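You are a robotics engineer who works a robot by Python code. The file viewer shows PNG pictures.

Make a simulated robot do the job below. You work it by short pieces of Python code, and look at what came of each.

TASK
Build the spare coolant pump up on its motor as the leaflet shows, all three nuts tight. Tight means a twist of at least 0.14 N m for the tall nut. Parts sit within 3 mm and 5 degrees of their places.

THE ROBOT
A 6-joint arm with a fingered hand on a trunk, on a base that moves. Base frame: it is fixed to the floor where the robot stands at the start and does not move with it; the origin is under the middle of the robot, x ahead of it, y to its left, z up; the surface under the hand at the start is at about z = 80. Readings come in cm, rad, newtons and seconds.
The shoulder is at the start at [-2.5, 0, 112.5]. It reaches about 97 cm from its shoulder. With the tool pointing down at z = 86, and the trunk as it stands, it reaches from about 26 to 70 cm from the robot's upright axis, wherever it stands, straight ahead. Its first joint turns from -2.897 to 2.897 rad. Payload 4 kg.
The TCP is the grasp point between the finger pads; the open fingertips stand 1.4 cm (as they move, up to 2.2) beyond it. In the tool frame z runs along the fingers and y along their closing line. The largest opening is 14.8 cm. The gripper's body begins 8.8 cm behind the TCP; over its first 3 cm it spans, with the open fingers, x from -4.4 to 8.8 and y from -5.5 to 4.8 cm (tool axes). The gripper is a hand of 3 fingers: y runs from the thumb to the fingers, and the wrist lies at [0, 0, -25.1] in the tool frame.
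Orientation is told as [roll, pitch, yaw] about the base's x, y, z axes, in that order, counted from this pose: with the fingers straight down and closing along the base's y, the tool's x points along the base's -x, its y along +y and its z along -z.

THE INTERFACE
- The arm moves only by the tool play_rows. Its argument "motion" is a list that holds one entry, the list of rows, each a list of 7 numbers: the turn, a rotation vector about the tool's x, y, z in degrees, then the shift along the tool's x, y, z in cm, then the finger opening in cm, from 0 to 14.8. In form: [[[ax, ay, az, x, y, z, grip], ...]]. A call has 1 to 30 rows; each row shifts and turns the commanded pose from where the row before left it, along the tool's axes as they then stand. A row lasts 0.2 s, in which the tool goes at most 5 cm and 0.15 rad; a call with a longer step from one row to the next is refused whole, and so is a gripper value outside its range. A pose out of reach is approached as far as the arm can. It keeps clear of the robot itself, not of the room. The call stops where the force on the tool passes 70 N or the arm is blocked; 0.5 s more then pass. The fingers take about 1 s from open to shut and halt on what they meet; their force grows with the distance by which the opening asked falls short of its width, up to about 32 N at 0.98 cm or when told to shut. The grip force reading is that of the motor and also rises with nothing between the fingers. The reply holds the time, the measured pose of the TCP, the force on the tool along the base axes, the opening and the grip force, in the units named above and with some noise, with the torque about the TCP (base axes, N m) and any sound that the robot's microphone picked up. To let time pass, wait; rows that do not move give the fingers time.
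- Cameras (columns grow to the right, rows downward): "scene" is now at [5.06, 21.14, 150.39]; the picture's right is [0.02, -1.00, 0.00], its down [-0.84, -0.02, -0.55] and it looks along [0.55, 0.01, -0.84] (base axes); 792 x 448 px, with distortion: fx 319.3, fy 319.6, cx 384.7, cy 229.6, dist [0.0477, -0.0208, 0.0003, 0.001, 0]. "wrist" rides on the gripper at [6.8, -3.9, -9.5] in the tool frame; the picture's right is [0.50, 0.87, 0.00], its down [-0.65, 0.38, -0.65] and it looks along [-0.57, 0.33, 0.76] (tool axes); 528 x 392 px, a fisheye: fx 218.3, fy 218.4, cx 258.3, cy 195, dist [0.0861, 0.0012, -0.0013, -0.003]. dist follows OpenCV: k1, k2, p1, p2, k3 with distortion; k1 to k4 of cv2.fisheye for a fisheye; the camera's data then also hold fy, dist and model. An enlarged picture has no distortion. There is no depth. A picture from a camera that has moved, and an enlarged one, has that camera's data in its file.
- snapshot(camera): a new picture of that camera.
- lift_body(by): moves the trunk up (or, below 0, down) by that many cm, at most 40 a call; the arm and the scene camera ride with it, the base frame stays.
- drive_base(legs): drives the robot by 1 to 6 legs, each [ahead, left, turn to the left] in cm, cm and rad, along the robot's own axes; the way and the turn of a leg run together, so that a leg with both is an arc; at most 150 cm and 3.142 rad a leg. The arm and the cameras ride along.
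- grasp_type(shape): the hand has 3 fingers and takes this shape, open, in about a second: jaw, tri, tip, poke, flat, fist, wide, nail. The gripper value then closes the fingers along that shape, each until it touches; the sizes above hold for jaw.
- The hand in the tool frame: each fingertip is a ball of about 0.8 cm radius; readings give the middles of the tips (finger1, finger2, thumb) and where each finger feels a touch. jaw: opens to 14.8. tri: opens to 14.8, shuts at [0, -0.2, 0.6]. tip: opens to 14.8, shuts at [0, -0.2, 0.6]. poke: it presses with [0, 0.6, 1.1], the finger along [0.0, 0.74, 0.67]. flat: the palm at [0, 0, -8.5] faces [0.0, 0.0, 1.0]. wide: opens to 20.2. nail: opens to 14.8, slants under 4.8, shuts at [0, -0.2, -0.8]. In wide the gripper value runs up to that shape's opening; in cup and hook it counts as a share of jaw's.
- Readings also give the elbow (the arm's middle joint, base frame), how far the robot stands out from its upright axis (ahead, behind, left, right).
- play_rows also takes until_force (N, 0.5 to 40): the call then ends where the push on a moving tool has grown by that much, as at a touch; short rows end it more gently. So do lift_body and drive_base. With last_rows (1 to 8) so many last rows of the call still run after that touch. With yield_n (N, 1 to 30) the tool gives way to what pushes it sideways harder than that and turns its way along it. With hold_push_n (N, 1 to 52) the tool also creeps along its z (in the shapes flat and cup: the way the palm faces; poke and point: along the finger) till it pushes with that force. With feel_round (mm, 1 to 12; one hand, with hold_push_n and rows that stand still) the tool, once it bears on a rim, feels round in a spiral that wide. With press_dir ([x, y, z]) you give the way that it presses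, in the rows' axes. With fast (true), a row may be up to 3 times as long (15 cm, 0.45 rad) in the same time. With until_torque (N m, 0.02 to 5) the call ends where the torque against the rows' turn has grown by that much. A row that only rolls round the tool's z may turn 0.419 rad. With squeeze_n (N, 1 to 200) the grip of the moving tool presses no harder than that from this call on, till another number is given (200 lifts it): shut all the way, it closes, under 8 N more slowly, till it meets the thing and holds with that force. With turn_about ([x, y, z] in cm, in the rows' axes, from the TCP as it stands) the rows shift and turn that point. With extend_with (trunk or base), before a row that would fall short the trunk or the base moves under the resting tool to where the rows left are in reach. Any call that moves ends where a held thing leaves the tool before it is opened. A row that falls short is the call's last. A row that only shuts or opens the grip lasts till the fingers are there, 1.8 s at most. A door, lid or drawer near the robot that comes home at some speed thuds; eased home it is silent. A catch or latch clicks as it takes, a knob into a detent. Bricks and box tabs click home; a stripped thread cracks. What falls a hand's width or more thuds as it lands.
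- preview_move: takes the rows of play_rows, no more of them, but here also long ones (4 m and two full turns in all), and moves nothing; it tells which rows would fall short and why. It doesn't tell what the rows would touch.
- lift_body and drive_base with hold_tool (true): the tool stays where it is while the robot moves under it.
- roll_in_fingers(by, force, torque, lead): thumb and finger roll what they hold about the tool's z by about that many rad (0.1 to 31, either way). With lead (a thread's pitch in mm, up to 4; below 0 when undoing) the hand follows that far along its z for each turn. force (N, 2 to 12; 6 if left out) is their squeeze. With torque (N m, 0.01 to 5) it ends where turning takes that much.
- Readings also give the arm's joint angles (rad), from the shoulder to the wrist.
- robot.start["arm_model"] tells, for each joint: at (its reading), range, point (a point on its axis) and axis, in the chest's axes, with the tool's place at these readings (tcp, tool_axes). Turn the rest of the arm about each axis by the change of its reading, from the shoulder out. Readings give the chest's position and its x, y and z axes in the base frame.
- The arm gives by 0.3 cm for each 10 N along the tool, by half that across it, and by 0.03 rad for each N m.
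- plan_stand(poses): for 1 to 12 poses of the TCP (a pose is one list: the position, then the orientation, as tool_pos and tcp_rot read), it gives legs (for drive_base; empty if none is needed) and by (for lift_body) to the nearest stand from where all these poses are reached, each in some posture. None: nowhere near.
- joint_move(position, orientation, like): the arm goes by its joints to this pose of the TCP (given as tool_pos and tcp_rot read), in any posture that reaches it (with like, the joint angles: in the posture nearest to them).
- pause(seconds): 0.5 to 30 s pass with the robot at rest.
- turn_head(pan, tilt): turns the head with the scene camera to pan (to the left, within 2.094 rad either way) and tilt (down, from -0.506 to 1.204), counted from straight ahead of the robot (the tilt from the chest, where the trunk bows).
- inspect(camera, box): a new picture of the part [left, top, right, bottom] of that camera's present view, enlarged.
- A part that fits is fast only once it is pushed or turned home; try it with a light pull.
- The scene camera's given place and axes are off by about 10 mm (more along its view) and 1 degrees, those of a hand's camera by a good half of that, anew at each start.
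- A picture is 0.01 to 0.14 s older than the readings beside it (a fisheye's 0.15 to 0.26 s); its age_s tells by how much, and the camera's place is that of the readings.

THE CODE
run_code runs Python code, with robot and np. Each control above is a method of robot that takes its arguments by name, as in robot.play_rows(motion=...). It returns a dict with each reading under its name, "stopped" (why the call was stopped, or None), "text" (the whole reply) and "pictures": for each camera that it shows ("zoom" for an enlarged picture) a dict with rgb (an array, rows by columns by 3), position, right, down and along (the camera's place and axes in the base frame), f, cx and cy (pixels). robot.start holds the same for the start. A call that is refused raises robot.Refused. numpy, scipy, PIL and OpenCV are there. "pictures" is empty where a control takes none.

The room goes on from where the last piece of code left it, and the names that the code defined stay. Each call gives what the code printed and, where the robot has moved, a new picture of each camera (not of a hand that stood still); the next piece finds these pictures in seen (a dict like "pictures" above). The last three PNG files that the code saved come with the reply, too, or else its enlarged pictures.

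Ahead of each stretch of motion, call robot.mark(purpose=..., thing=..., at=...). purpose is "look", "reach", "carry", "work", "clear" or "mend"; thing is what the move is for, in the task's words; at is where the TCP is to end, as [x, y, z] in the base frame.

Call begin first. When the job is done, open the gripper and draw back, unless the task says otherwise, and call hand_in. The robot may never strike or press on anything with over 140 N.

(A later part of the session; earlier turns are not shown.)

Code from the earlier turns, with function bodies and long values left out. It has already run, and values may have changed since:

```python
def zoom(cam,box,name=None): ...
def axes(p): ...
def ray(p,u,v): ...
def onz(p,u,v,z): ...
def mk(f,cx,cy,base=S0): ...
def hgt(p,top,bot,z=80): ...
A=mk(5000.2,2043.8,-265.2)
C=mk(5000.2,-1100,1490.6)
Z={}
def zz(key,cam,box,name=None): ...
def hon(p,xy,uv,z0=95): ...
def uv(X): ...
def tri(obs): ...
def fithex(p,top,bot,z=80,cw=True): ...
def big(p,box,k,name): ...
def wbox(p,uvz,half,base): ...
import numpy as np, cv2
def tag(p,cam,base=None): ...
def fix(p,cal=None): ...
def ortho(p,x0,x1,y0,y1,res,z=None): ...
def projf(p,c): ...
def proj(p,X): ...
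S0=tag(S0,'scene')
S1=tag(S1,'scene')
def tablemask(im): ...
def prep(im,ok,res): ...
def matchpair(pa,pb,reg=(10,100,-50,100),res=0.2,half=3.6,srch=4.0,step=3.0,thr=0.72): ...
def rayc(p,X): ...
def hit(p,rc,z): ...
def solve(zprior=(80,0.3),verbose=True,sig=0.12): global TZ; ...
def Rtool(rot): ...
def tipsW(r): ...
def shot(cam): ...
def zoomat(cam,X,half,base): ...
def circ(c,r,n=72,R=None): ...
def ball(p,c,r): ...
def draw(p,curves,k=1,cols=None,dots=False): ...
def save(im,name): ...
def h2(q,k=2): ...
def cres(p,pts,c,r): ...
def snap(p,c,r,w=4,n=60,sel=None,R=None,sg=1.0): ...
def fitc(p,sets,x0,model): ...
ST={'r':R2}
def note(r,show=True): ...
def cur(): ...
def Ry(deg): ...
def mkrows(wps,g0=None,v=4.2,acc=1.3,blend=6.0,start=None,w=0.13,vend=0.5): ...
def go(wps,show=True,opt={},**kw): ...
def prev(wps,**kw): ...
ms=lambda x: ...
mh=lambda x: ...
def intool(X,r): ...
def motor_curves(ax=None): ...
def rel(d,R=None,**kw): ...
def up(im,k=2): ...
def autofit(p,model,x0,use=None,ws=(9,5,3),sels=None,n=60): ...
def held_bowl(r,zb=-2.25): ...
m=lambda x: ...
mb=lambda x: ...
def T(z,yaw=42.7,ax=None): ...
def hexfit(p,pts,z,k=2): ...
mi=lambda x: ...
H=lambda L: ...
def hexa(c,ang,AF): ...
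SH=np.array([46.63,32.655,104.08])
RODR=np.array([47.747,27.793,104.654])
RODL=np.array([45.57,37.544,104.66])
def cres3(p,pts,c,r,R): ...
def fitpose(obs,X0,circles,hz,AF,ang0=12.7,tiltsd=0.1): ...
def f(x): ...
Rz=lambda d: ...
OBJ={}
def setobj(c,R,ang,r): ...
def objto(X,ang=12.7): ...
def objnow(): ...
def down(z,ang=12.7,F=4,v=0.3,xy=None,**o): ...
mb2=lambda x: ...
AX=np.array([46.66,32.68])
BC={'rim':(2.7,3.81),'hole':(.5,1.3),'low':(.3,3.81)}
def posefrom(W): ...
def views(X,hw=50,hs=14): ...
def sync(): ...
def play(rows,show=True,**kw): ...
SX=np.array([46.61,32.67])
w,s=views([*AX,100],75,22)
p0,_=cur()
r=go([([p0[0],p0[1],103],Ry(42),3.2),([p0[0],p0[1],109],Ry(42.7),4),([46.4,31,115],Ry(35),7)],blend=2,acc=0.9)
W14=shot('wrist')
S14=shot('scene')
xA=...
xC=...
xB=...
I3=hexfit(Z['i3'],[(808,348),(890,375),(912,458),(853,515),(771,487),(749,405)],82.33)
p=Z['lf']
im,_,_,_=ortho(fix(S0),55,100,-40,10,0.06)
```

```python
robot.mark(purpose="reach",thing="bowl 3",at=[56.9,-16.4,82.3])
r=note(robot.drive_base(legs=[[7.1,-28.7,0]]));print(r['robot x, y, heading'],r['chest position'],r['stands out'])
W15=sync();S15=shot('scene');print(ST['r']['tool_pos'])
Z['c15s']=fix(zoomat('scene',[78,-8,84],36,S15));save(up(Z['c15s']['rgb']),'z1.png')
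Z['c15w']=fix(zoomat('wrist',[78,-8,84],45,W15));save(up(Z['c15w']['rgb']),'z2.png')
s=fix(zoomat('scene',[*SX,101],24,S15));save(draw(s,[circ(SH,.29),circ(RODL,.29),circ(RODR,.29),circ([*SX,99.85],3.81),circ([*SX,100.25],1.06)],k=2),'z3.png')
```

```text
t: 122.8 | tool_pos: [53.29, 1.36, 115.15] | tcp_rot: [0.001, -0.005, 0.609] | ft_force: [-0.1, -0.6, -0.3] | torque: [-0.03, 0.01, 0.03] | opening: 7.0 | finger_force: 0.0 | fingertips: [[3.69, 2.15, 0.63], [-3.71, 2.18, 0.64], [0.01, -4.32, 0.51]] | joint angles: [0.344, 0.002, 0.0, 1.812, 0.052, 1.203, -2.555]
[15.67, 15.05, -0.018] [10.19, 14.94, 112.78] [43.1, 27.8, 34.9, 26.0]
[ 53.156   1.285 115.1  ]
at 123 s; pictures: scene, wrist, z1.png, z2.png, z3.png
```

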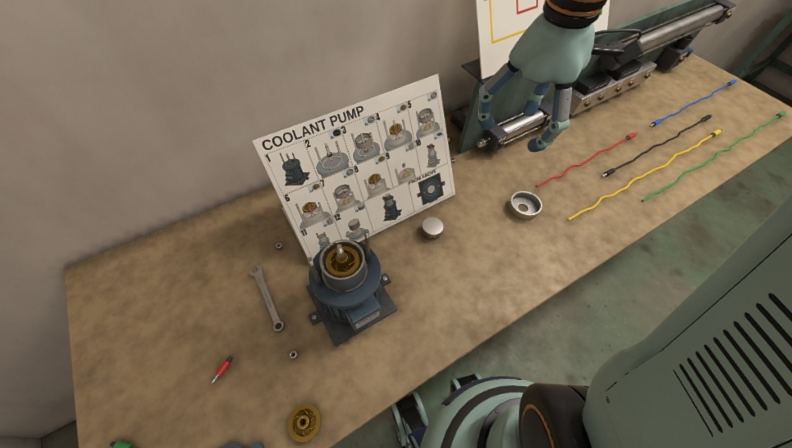

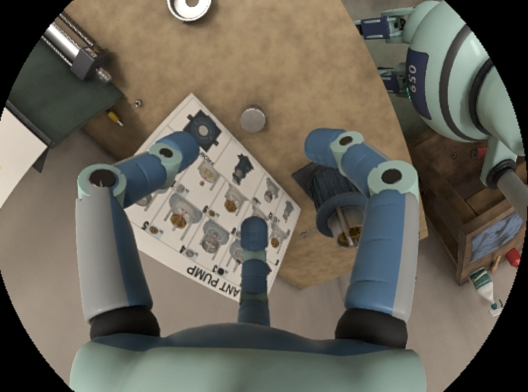

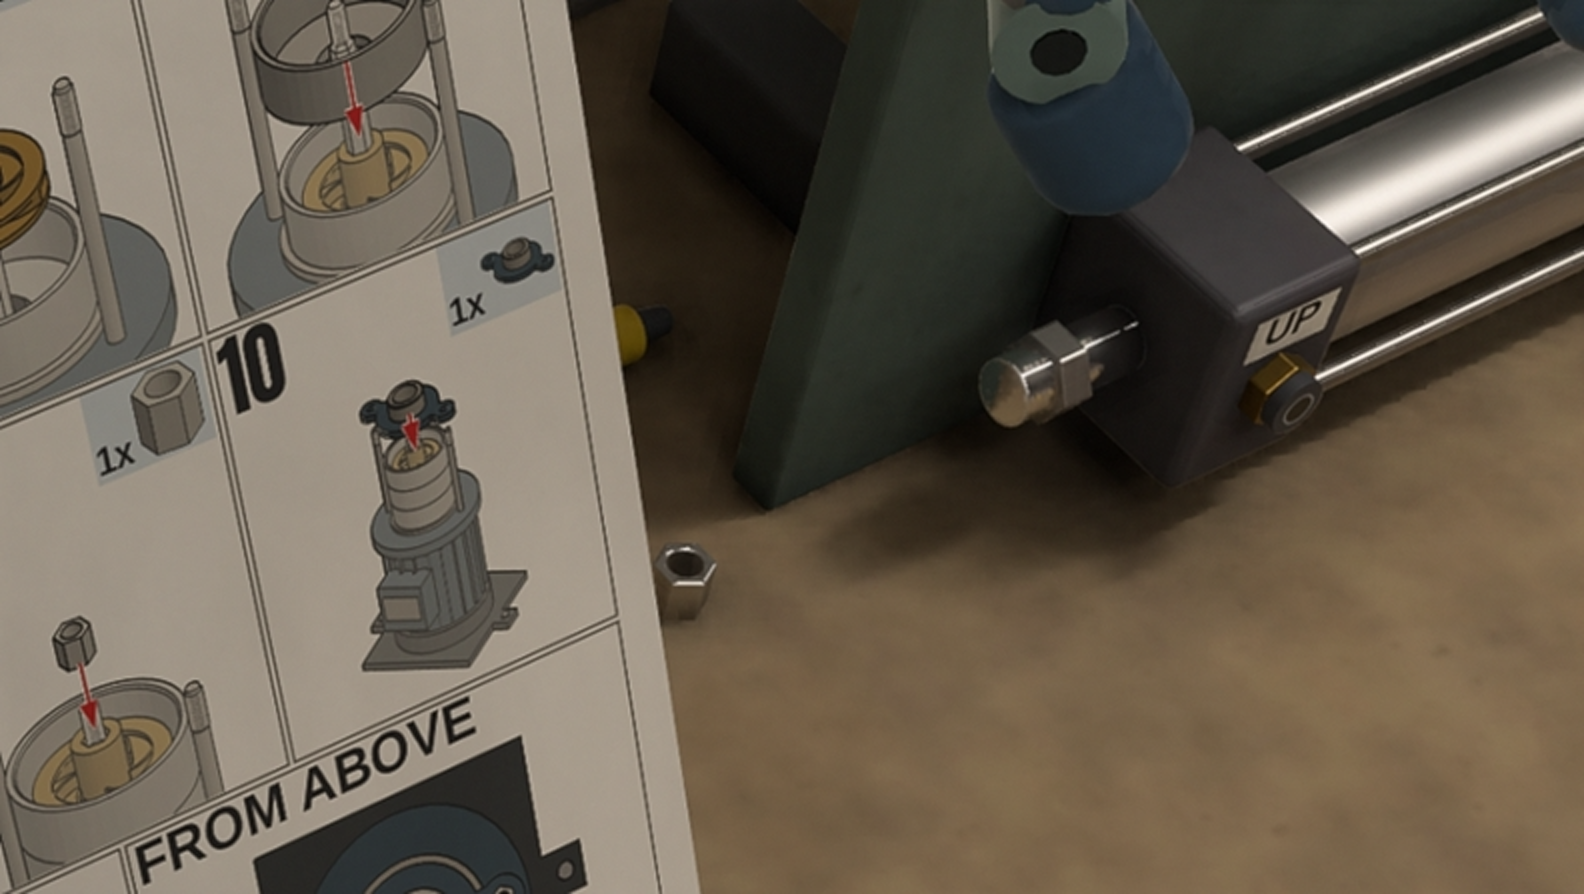

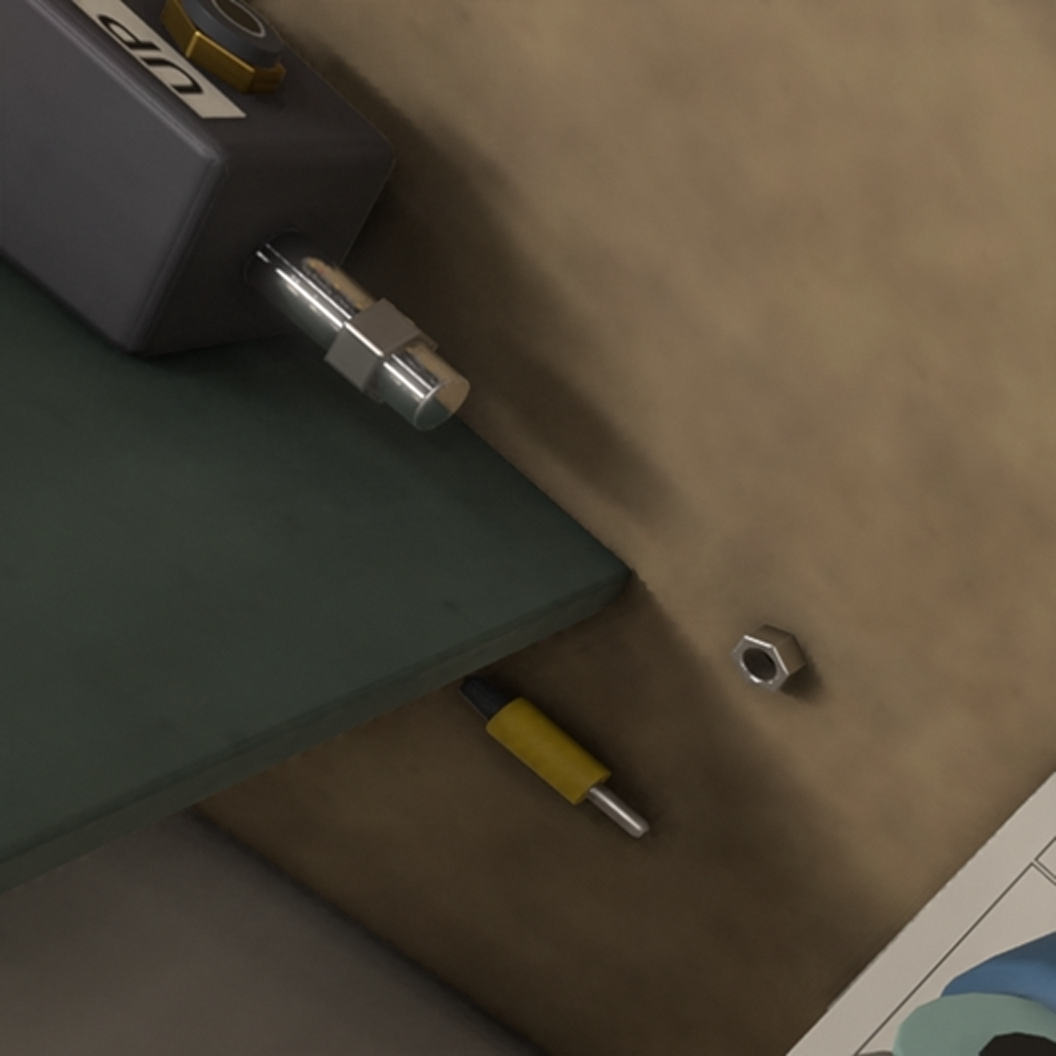

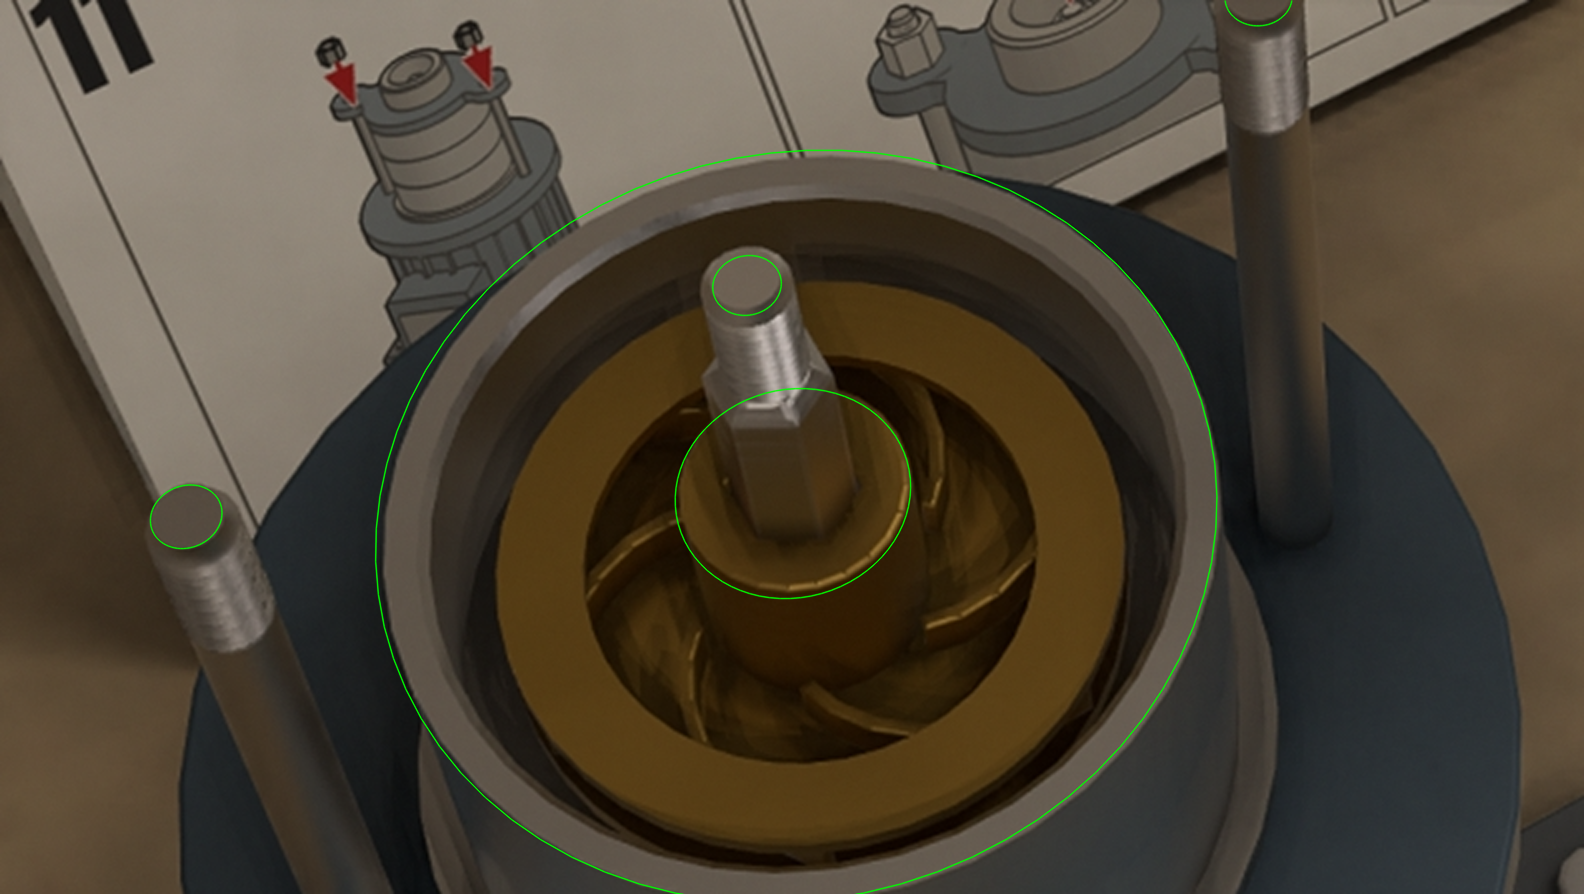

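```python
s,w=Z['c15s'],Z['c15w']
for nm,a,b in [('nutC',(686,565),(759,664)),('board corner',(768,511),(632,570)),('rod tip',(1003,390),(443,403)),('block top',(1237,312),(215,158)),('block bottom',(1172,487),(393,150)),('plug',(672,322),(463,685))]:
    X,e=tri([(s,h2(a)),(w,h2(b))]);print(nm,X,uv(X),e)
Z['hb_s']=fix(zoomat('scene',[85,-12,100],70,S15));save(up(Z['hb_s']['rgb']),'z1.png')
Z['hb_w']=fix(zoomat('wrist',[85,-12,98],75,W15));save(up(Z['hb_w']['rgb']),'z2.png')
B3=np.array([56.8,-16.2])
r=go([([55,-10,104],Ry(25),9),([*B3,93],Ry(20),10),([*B3,85.5],Ry(20),10)],blend=4,acc=0.9)
W12=sync();p=fix(zoomat('wrist',[*B3,81.5],66,W12));save(draw(p,[circ(*c) for c in mb2([*B3,3.81])],k=2),'z3.png')
```

```text
nutC [77.852 -5.796 81.208] [ 74.9 -21.9] [0.02, 0.02]
board corner [79.763 -9.023 80.119] [ 76.1 -25.4] [0.01, 0.01]
rod tip [ 77.788 -12.982  84.55 ] [ 73.4 -28.9] [0.07, 0.07]
block top [ 76.191 -17.173  87.146] [ 70.9 -32.7] [0.05, 0.05]
block bottom [ 75.966 -17.075  82.134] [ 70.7 -32.5] [0.01, 0.01]
plug [85.771 -8.998 80.919] [ 82.  -26.7] [0.14, 0.14]
t: 126.0 | tool_pos: [56.96, -16.04, 85.54] | tcp_rot: [0.001, 0.003, 0.348] | ft_force: [0.0, 0.3, 0.1] | torque: [0.0, 0.02, -0.02] | opening: 9.79 | finger_force: 0.0 | fingertips: [[5.05, 2.89, 0.63], [-5.0, 2.87, 0.56], [0.01, -5.81, 0.47]] | joint angles: [0.6, 0.695, 0.0, 1.682, 0.122, 0.661, -2.628] | joints allow a turn about the tool's z of: [5.585, -0.349]
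   pic pose [ 57.04  -16.157  85.506] [0.002 0.003 0.347]
at 126 s; pictures: scene, wrist, z1.png, z2.png, z3.png
```

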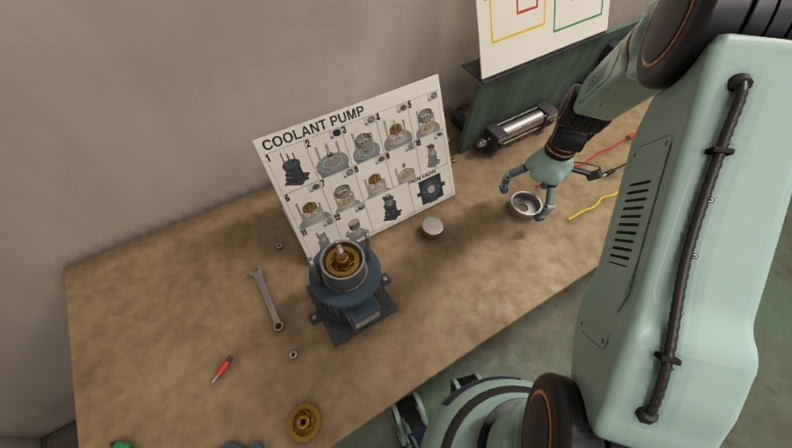

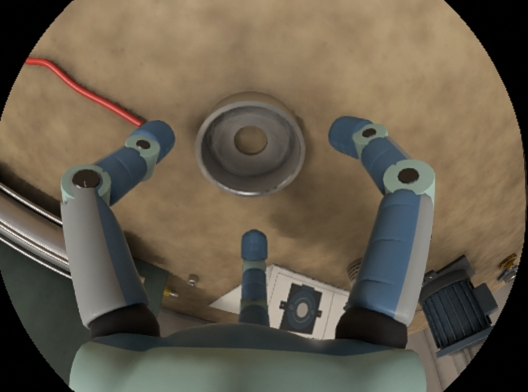

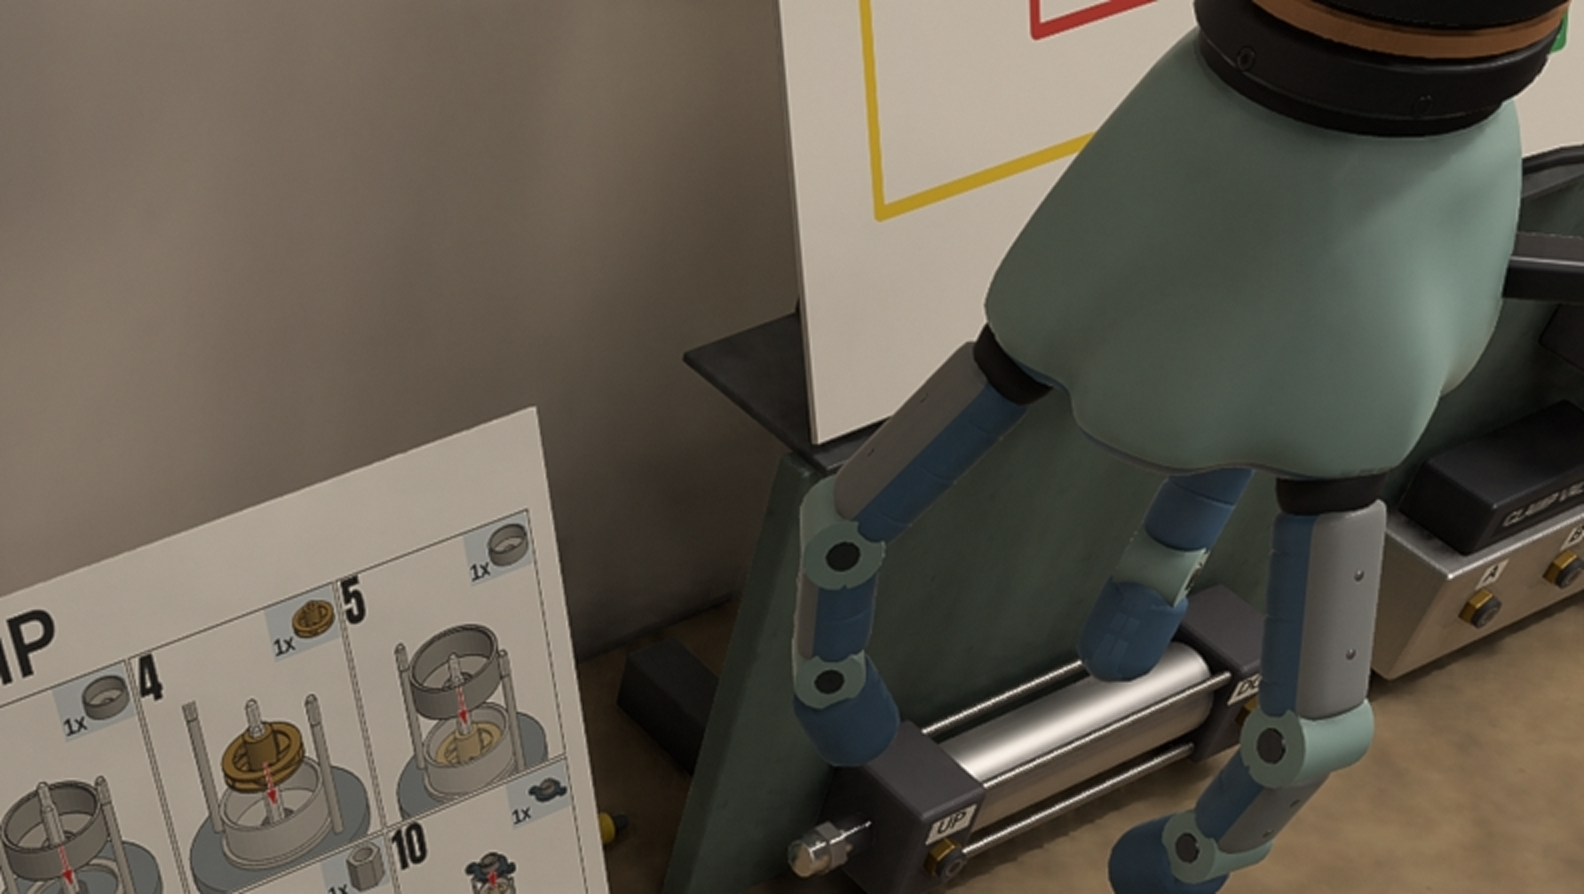

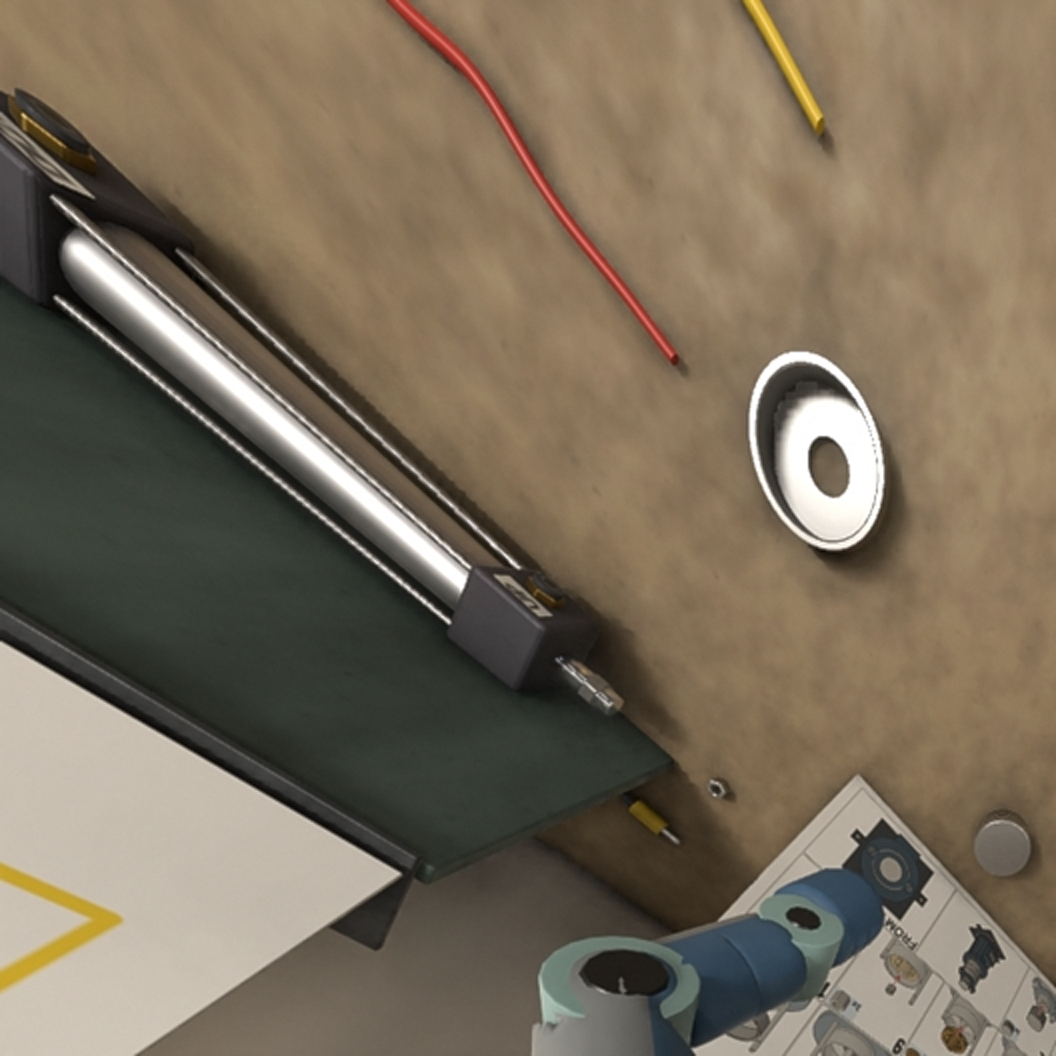

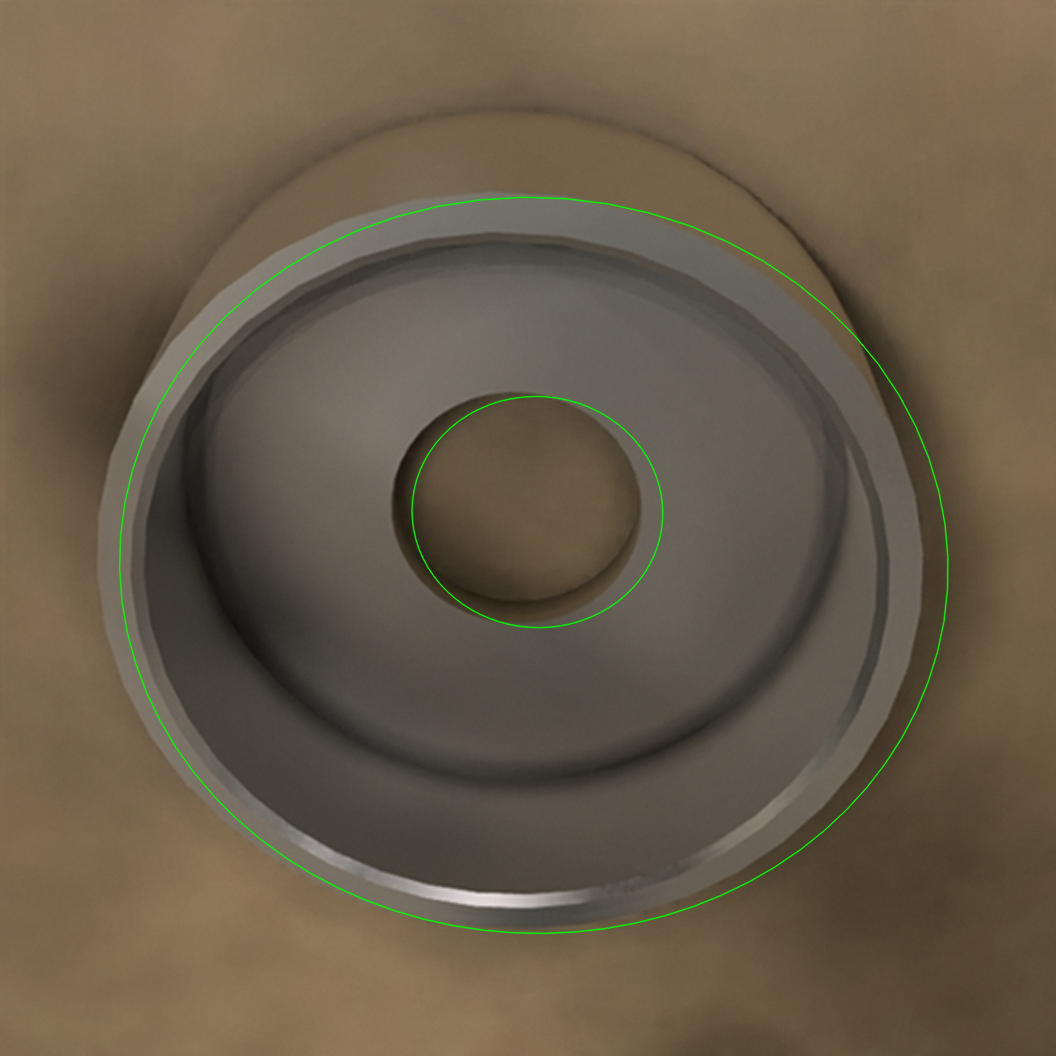

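```python
x,e=fitc(p,[H([(97,555),(923,560),(500,191),(520,926)]),H([(391,506),(641,508),(514,391),(516,623)])],[56.9,-16.3,3.8],mb2);print(x,e);B3=x[:2]
s,w=Z['hb_s'],Z['hb_w']
for nm,a,b in [('board top',(790,457),(425,880)),('sign corner',(815,443),(403,876)),('shelf back',(685,356),(380,948))]:
    X,e=tri([(s,h2(a)),(w,h2(b))]);print(nm,X,uv(X),e)
r=go([([*B3,84],Ry(20),9.2),([*B3,82.25],Ry(20),9.0)],v=1.5,acc=0.5,blend=1,show=False)
r=play([[0,0,0,0,0,0,0]],squeeze_n=12)
zg=r['tool_pos'][2]
robot.mark(purpose="carry",thing="bowl 3",at=[*SX,101.8])
HELD=np.array([0.1,0.05,zg-80]);AX=SX.copy()
r=go([([*(B3+[-1,0]),97],None,None),([49,12,111],Ry(30),None),(T(109.5),Ry(42.7),None),(T(105.4),Ry(42.7),None)],acc=0.8,blend=5)
w,s=views([*AX,106.5],85,32);save(up(w['rgb']),'z1.png');save(up(s['rgb']),'z2.png')
```

```text
[ 56.921 -16.384   3.788] 0.33005209165707594
board top [ 81.043  -9.029 102.345] [ 77.4 -25.7] [0.05, 0.05]
sign corner [ 80.41   -9.459 103.27 ] [ 76.7 -26. ] [0.01, 0.01]
shelf back [ 87.78   -7.872 102.516] [ 84.2 -26. ] [0.05, 0.05]
t: 128.7 | tool_pos: [56.79, -16.43, 82.18] | tcp_rot: [-0.003, -0.005, 0.347] | ft_force: [0.9, -1.6, 0.3] | mean force: [0.09, -0.13, 0.18] | torque: [-0.04, -0.01, 0.01] | opening: 7.01 | finger_force: 12.3 | fingertips: [[3.67, 2.07, 0.61], [-3.68, 2.15, 0.57], [0.0, -4.35, 0.66]] | touch: [[3.25, 1.85, 0.67], [-3.21, 1.89, 0.57], [0.0, -3.84, 0.6]] | joint angles: [0.604, 0.757, 0.0, 1.679, 0.138, 0.593, -2.648] | joints allow a turn about the tool's z of: [5.585, -0.349]
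   pic pose [ 56.918 -16.515  82.36 ] [-0.004 -0.004  0.348]
t: 133.4 | tool_pos: [46.26, 32.9, 107.9] | tcp_rot: [-0.001, -0.002, 0.746] | ft_force: [0.4, 0.1, -3.2] | torque: [0.01, 0.02, -0.03] | opening: 7.0 | finger_force: 11.8 | fingertips: [[3.67, 2.07, 0.61], [-3.68, 2.15, 0.57], [0.0, -4.35, 0.66]] | touch: [[3.18, 1.89, 0.54], [-3.2, 1.95, 0.6], [-0.09, -3.78, 0.56]] | joint angles: [-0.559, -0.026, 0.0, 2.087, -0.087, 0.967, -1.728] | joints allow a turn about the tool's z of: [4.712, -1.222]
   pic pose [ 46.272  32.956 107.772] [-0.002 -0.     0.746]
settled [ 46.272  32.956 107.772] [-0.002 -0.     0.746] zoom pose diff [0. 0. 0.]
at 133 s; pictures: scene, wrist, z1.png, z2.png
```

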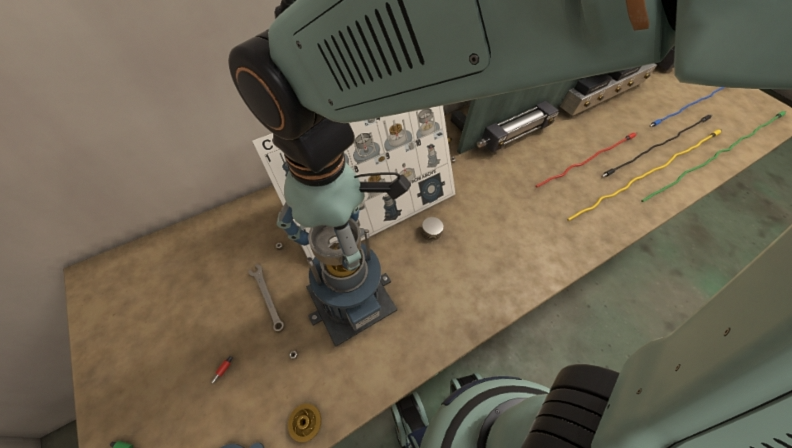

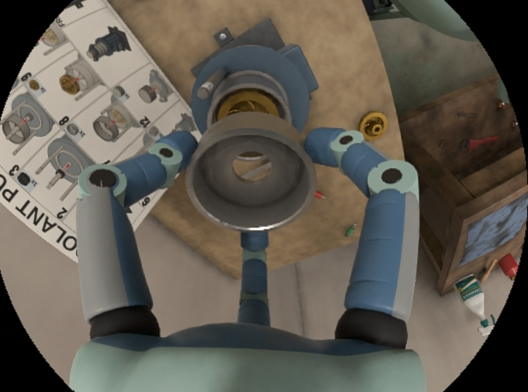

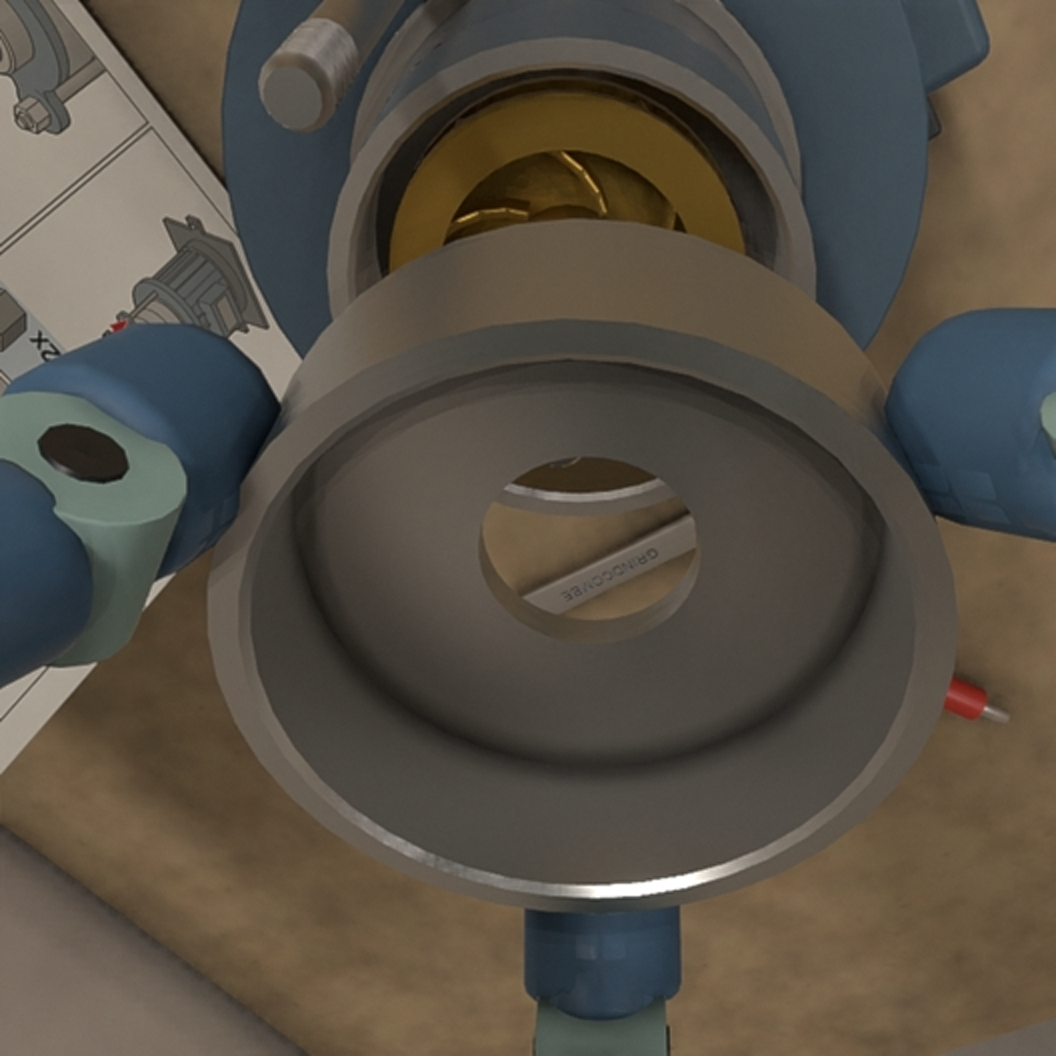

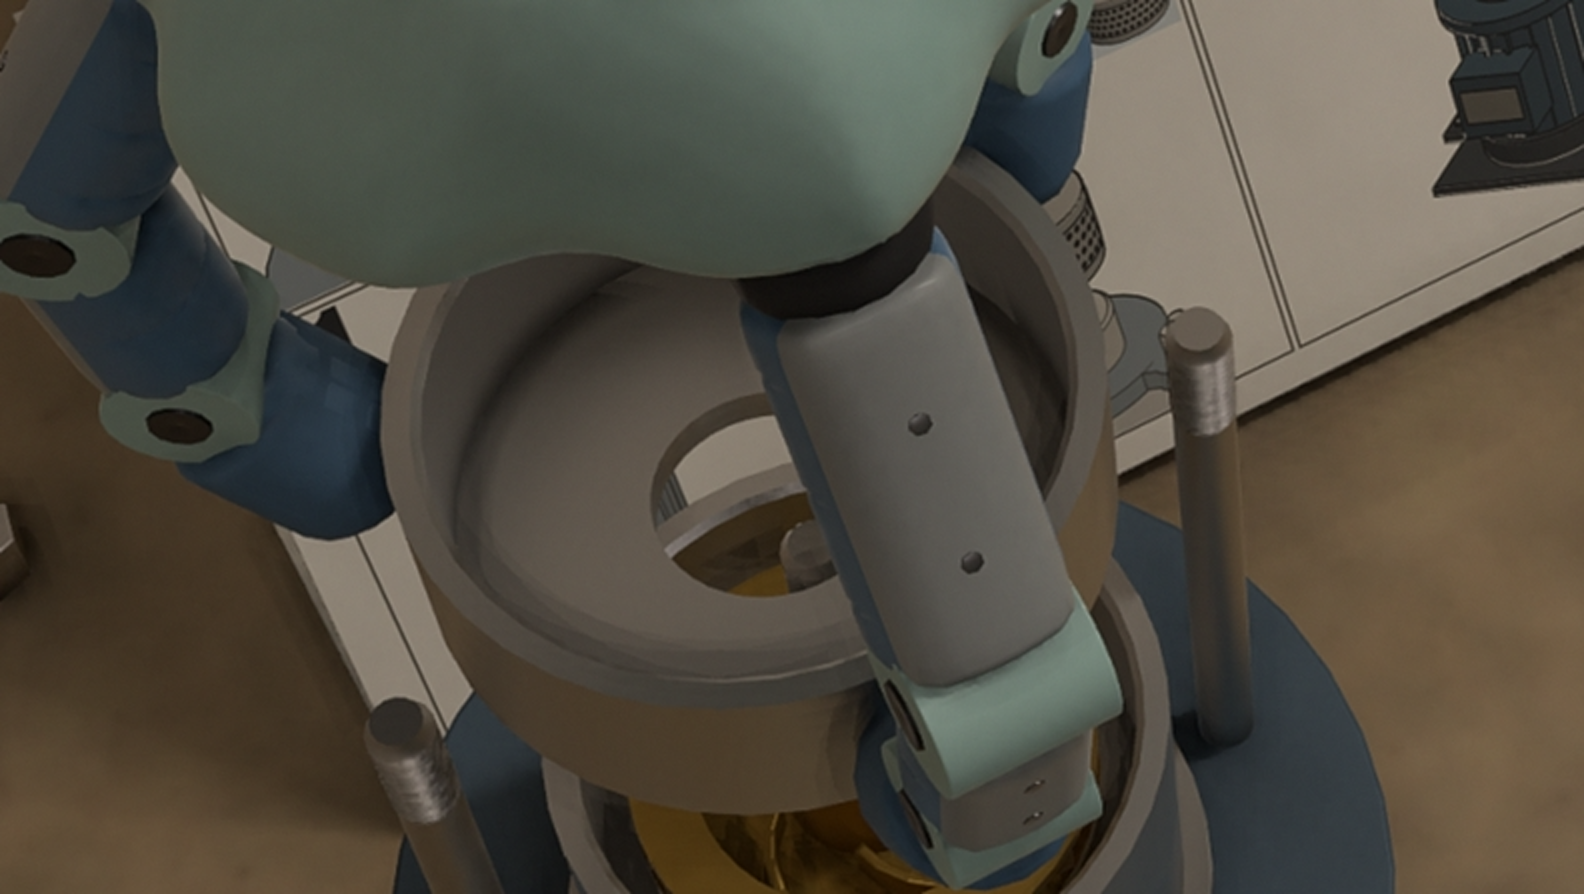

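```python
ow={'rim':[(207,600),(959,620),(583,318),(595,911),(300,805),(870,812)],'hole':[(478,550),(702,552),(588,455),(592,644)],'low':[(590,219)]}
os_={'rim':[(381,410),(1107,370),(740,707),(480,620),(1040,210)],'hole':[(650,500),(765,394),(765,597)],'low':[(770,811),(560,770)]}
c,R,_,ims=fitpose([(w,ow),(s,os_)],[46.3,32.9,105.5],BC,2.7,1.1)
print(proj(w,[RODR])*2+.5,proj(s,[RODL,RODR])*2+.5)
setobj(c,R,12.7,ST['r']);print(OBJ['c'])
r=go([(*objto([*SX,104.9]),None),(*objto([*SX,100.3]),None)],v=0.5,acc=0.3,blend=.3,opt=dict(until_force=4));objnow()
w,s=views([*AX,101.5],85,32);save(up(w['rgb']),'z1.png');save(up(s['rgb']),'z2.png')
```

```text
base [ 46.196  33.005 105.671] top [ 46.297  33.    108.369] tilt deg [0.109 2.151] hex 12.7 AF 1.1 res 1.01
[[280.838  98.547]] [[ 393.253  722.914]
 [1197.198  333.62 ]]
[0.023 0.093 2.101]
t: 136.3 | tool_pos: [46.71, 32.48, 102.47] | tcp_rot: [-0.025, -0.023, 0.747] | ft_force: [0.5, 0.1, -2.9] | torque: [0.0, 0.01, -0.01] | opening: 7.0 | finger_force: 12.1 | fingertips: [[3.67, 2.07, 0.61], [-3.68, 2.15, 0.57], [0.0, -4.35, 0.66]] | touch: [[3.33, 1.94, 0.62], [-3.22, 1.94, 0.7], [0.01, -3.72, 0.54]] | joint angles: [-0.546, 0.042, 0.0, 2.183, -0.127, 0.778, -1.702] | joints allow a turn about the tool's z of: [4.712, -1.222]
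   pic pose [ 46.647  32.586 102.546] [-0.026 -0.021  0.746]
object at [ 46.637  32.628 100.444] rpy [-0.005  0.345 12.729]
settled [ 46.647  32.586 102.546] [-0.026 -0.021  0.746] zoom pose diff [0. 0. 0.]
at 136 s; pictures: scene, wrist, z1.png, z2.png
```

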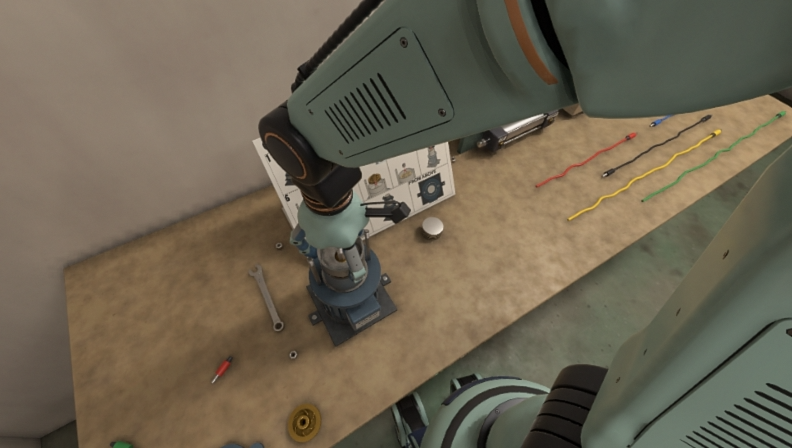

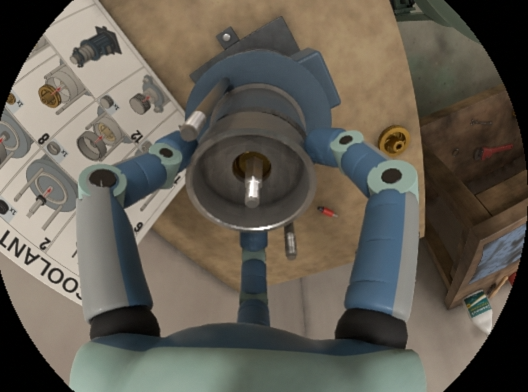

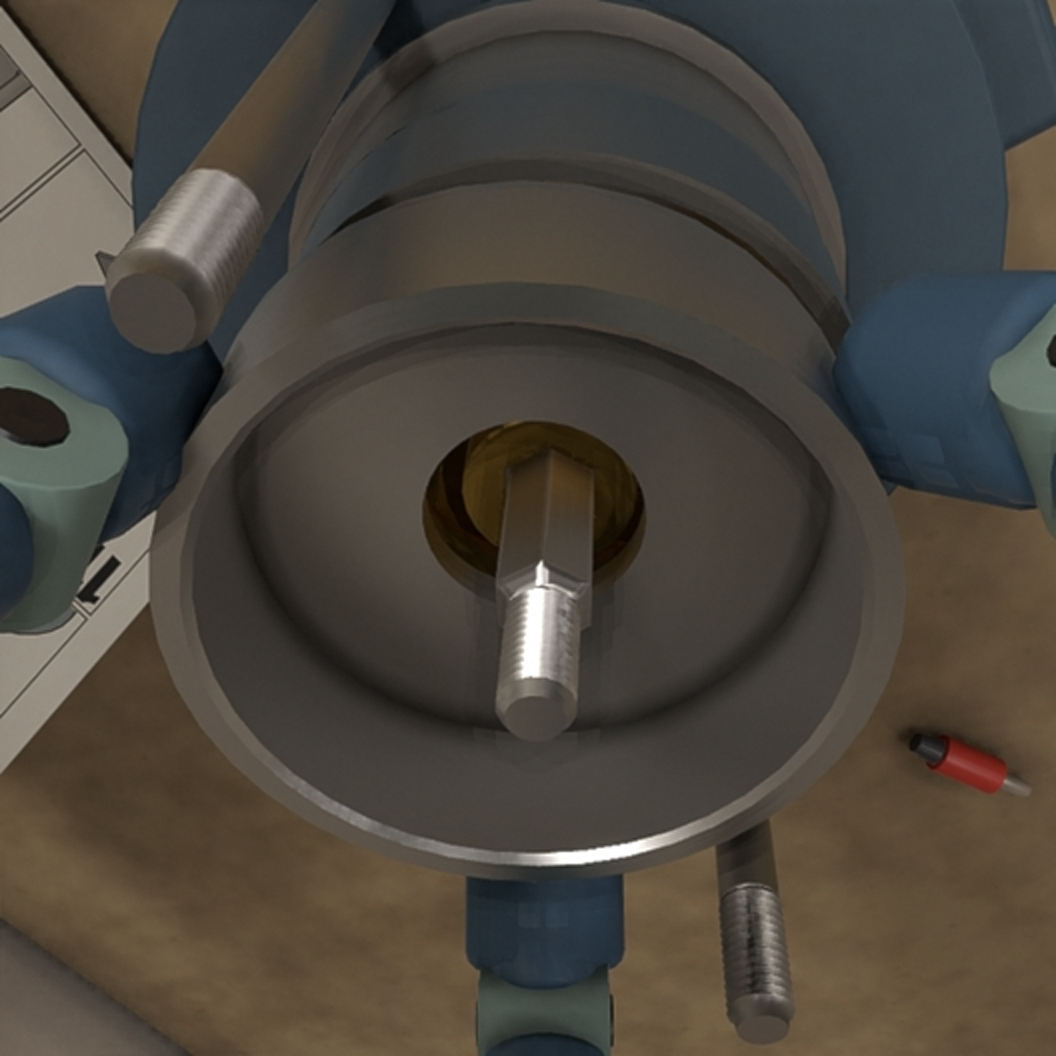

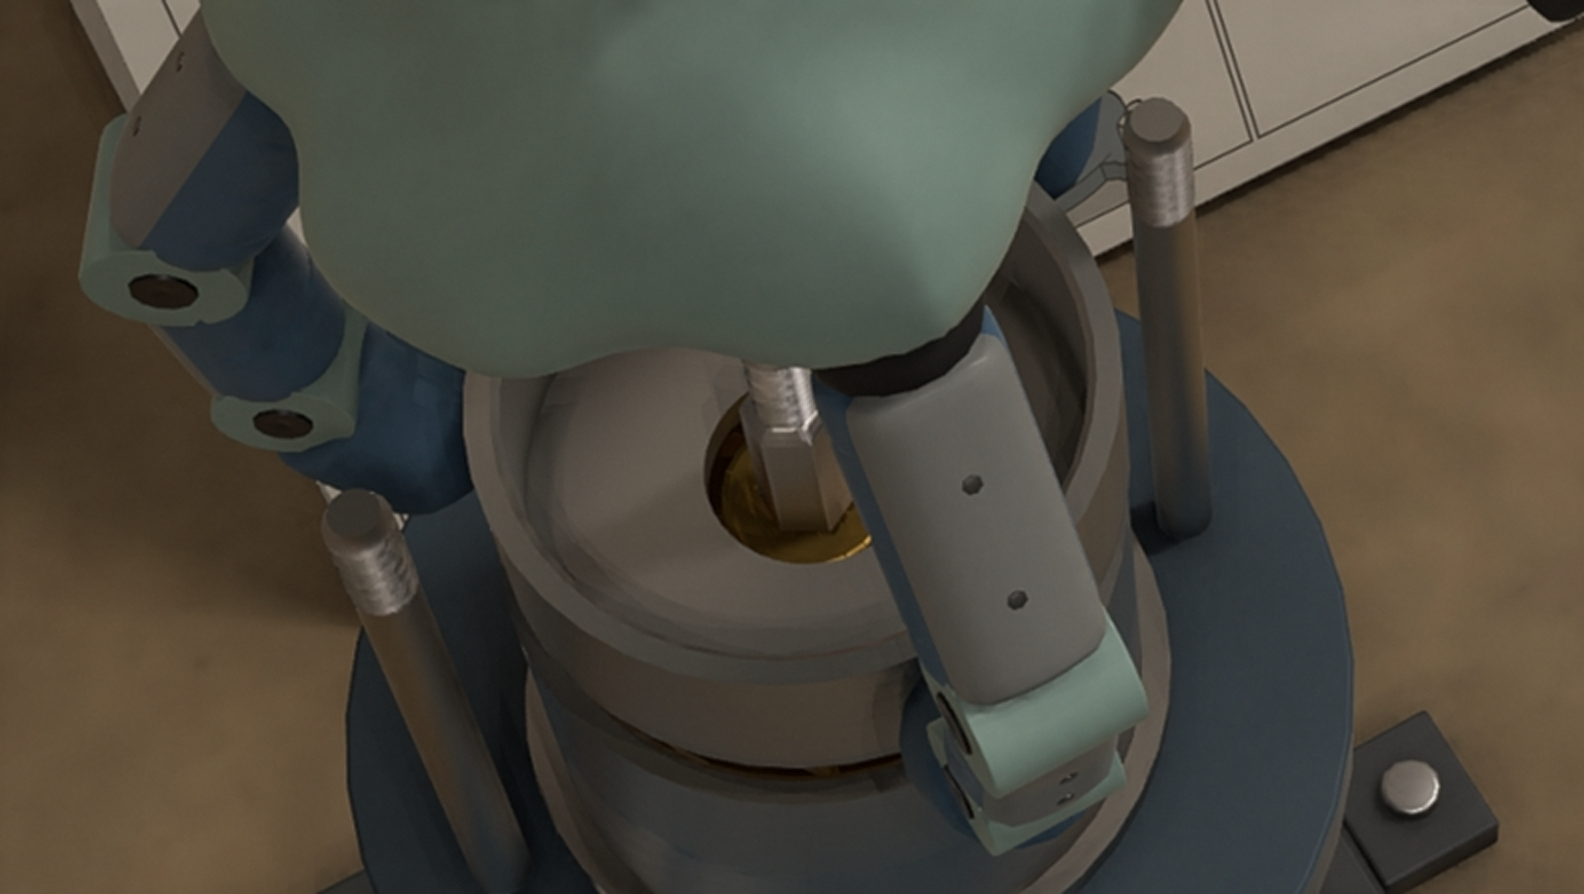

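```python
ow={'rim':[(149,565),(905,590),(528,282),(540,879),(250,775),(810,788)],'hole':[(421,512),(646,516),(534,421),(490,597)],'low':[(540,180)]}
os_={'rim':[(463,400),(1122,385),(770,684),(560,600),(1075,232)],'hole':[(704,475),(805,563)],'low':[(800,770),(650,735)]}
c,R,_,ims=fitpose([(w,ow),(s,os_)],[46.6,32.6,100.4],BC,2.7,1.1)
c1,R1,_,_=fitpose([(w,ow)],[46.6,32.6,100.4],BC,2.7,1.1)
print('shaft',onz(w,*h2((536,716)),SH[2]),'hub',onz(w,*h2((550,486)),100.3),'rods',tri([(w,h2((153,315))),(s,h2((1157,121)))]),tri([(w,h2((762,1025))),(s,h2((356,517)))]))
save(ims[0],'z1.png');save(ims[1],'z2.png')
```

```text
base [ 46.632  32.575 100.446] top [ 46.644  32.612 103.146] tilt deg [-0.788  0.257] hex 12.7 AF 1.1 res 0.84
base [ 46.678  32.738 100.287] top [ 46.649  32.734 102.987] tilt deg [ 0.089 -0.606] hex 12.7 AF 1.1 res 0.21
shaft [ 46.523  32.824 104.08 ] hub [ 46.48   32.644 100.3  ] rods (array([ 47.509,  27.817, 105.025]), [0.04, 0.04]) (array([ 45.395,  37.479, 104.801]), [0.04, 0.04])
at 136 s; pictures: z1.png, z2.png
```

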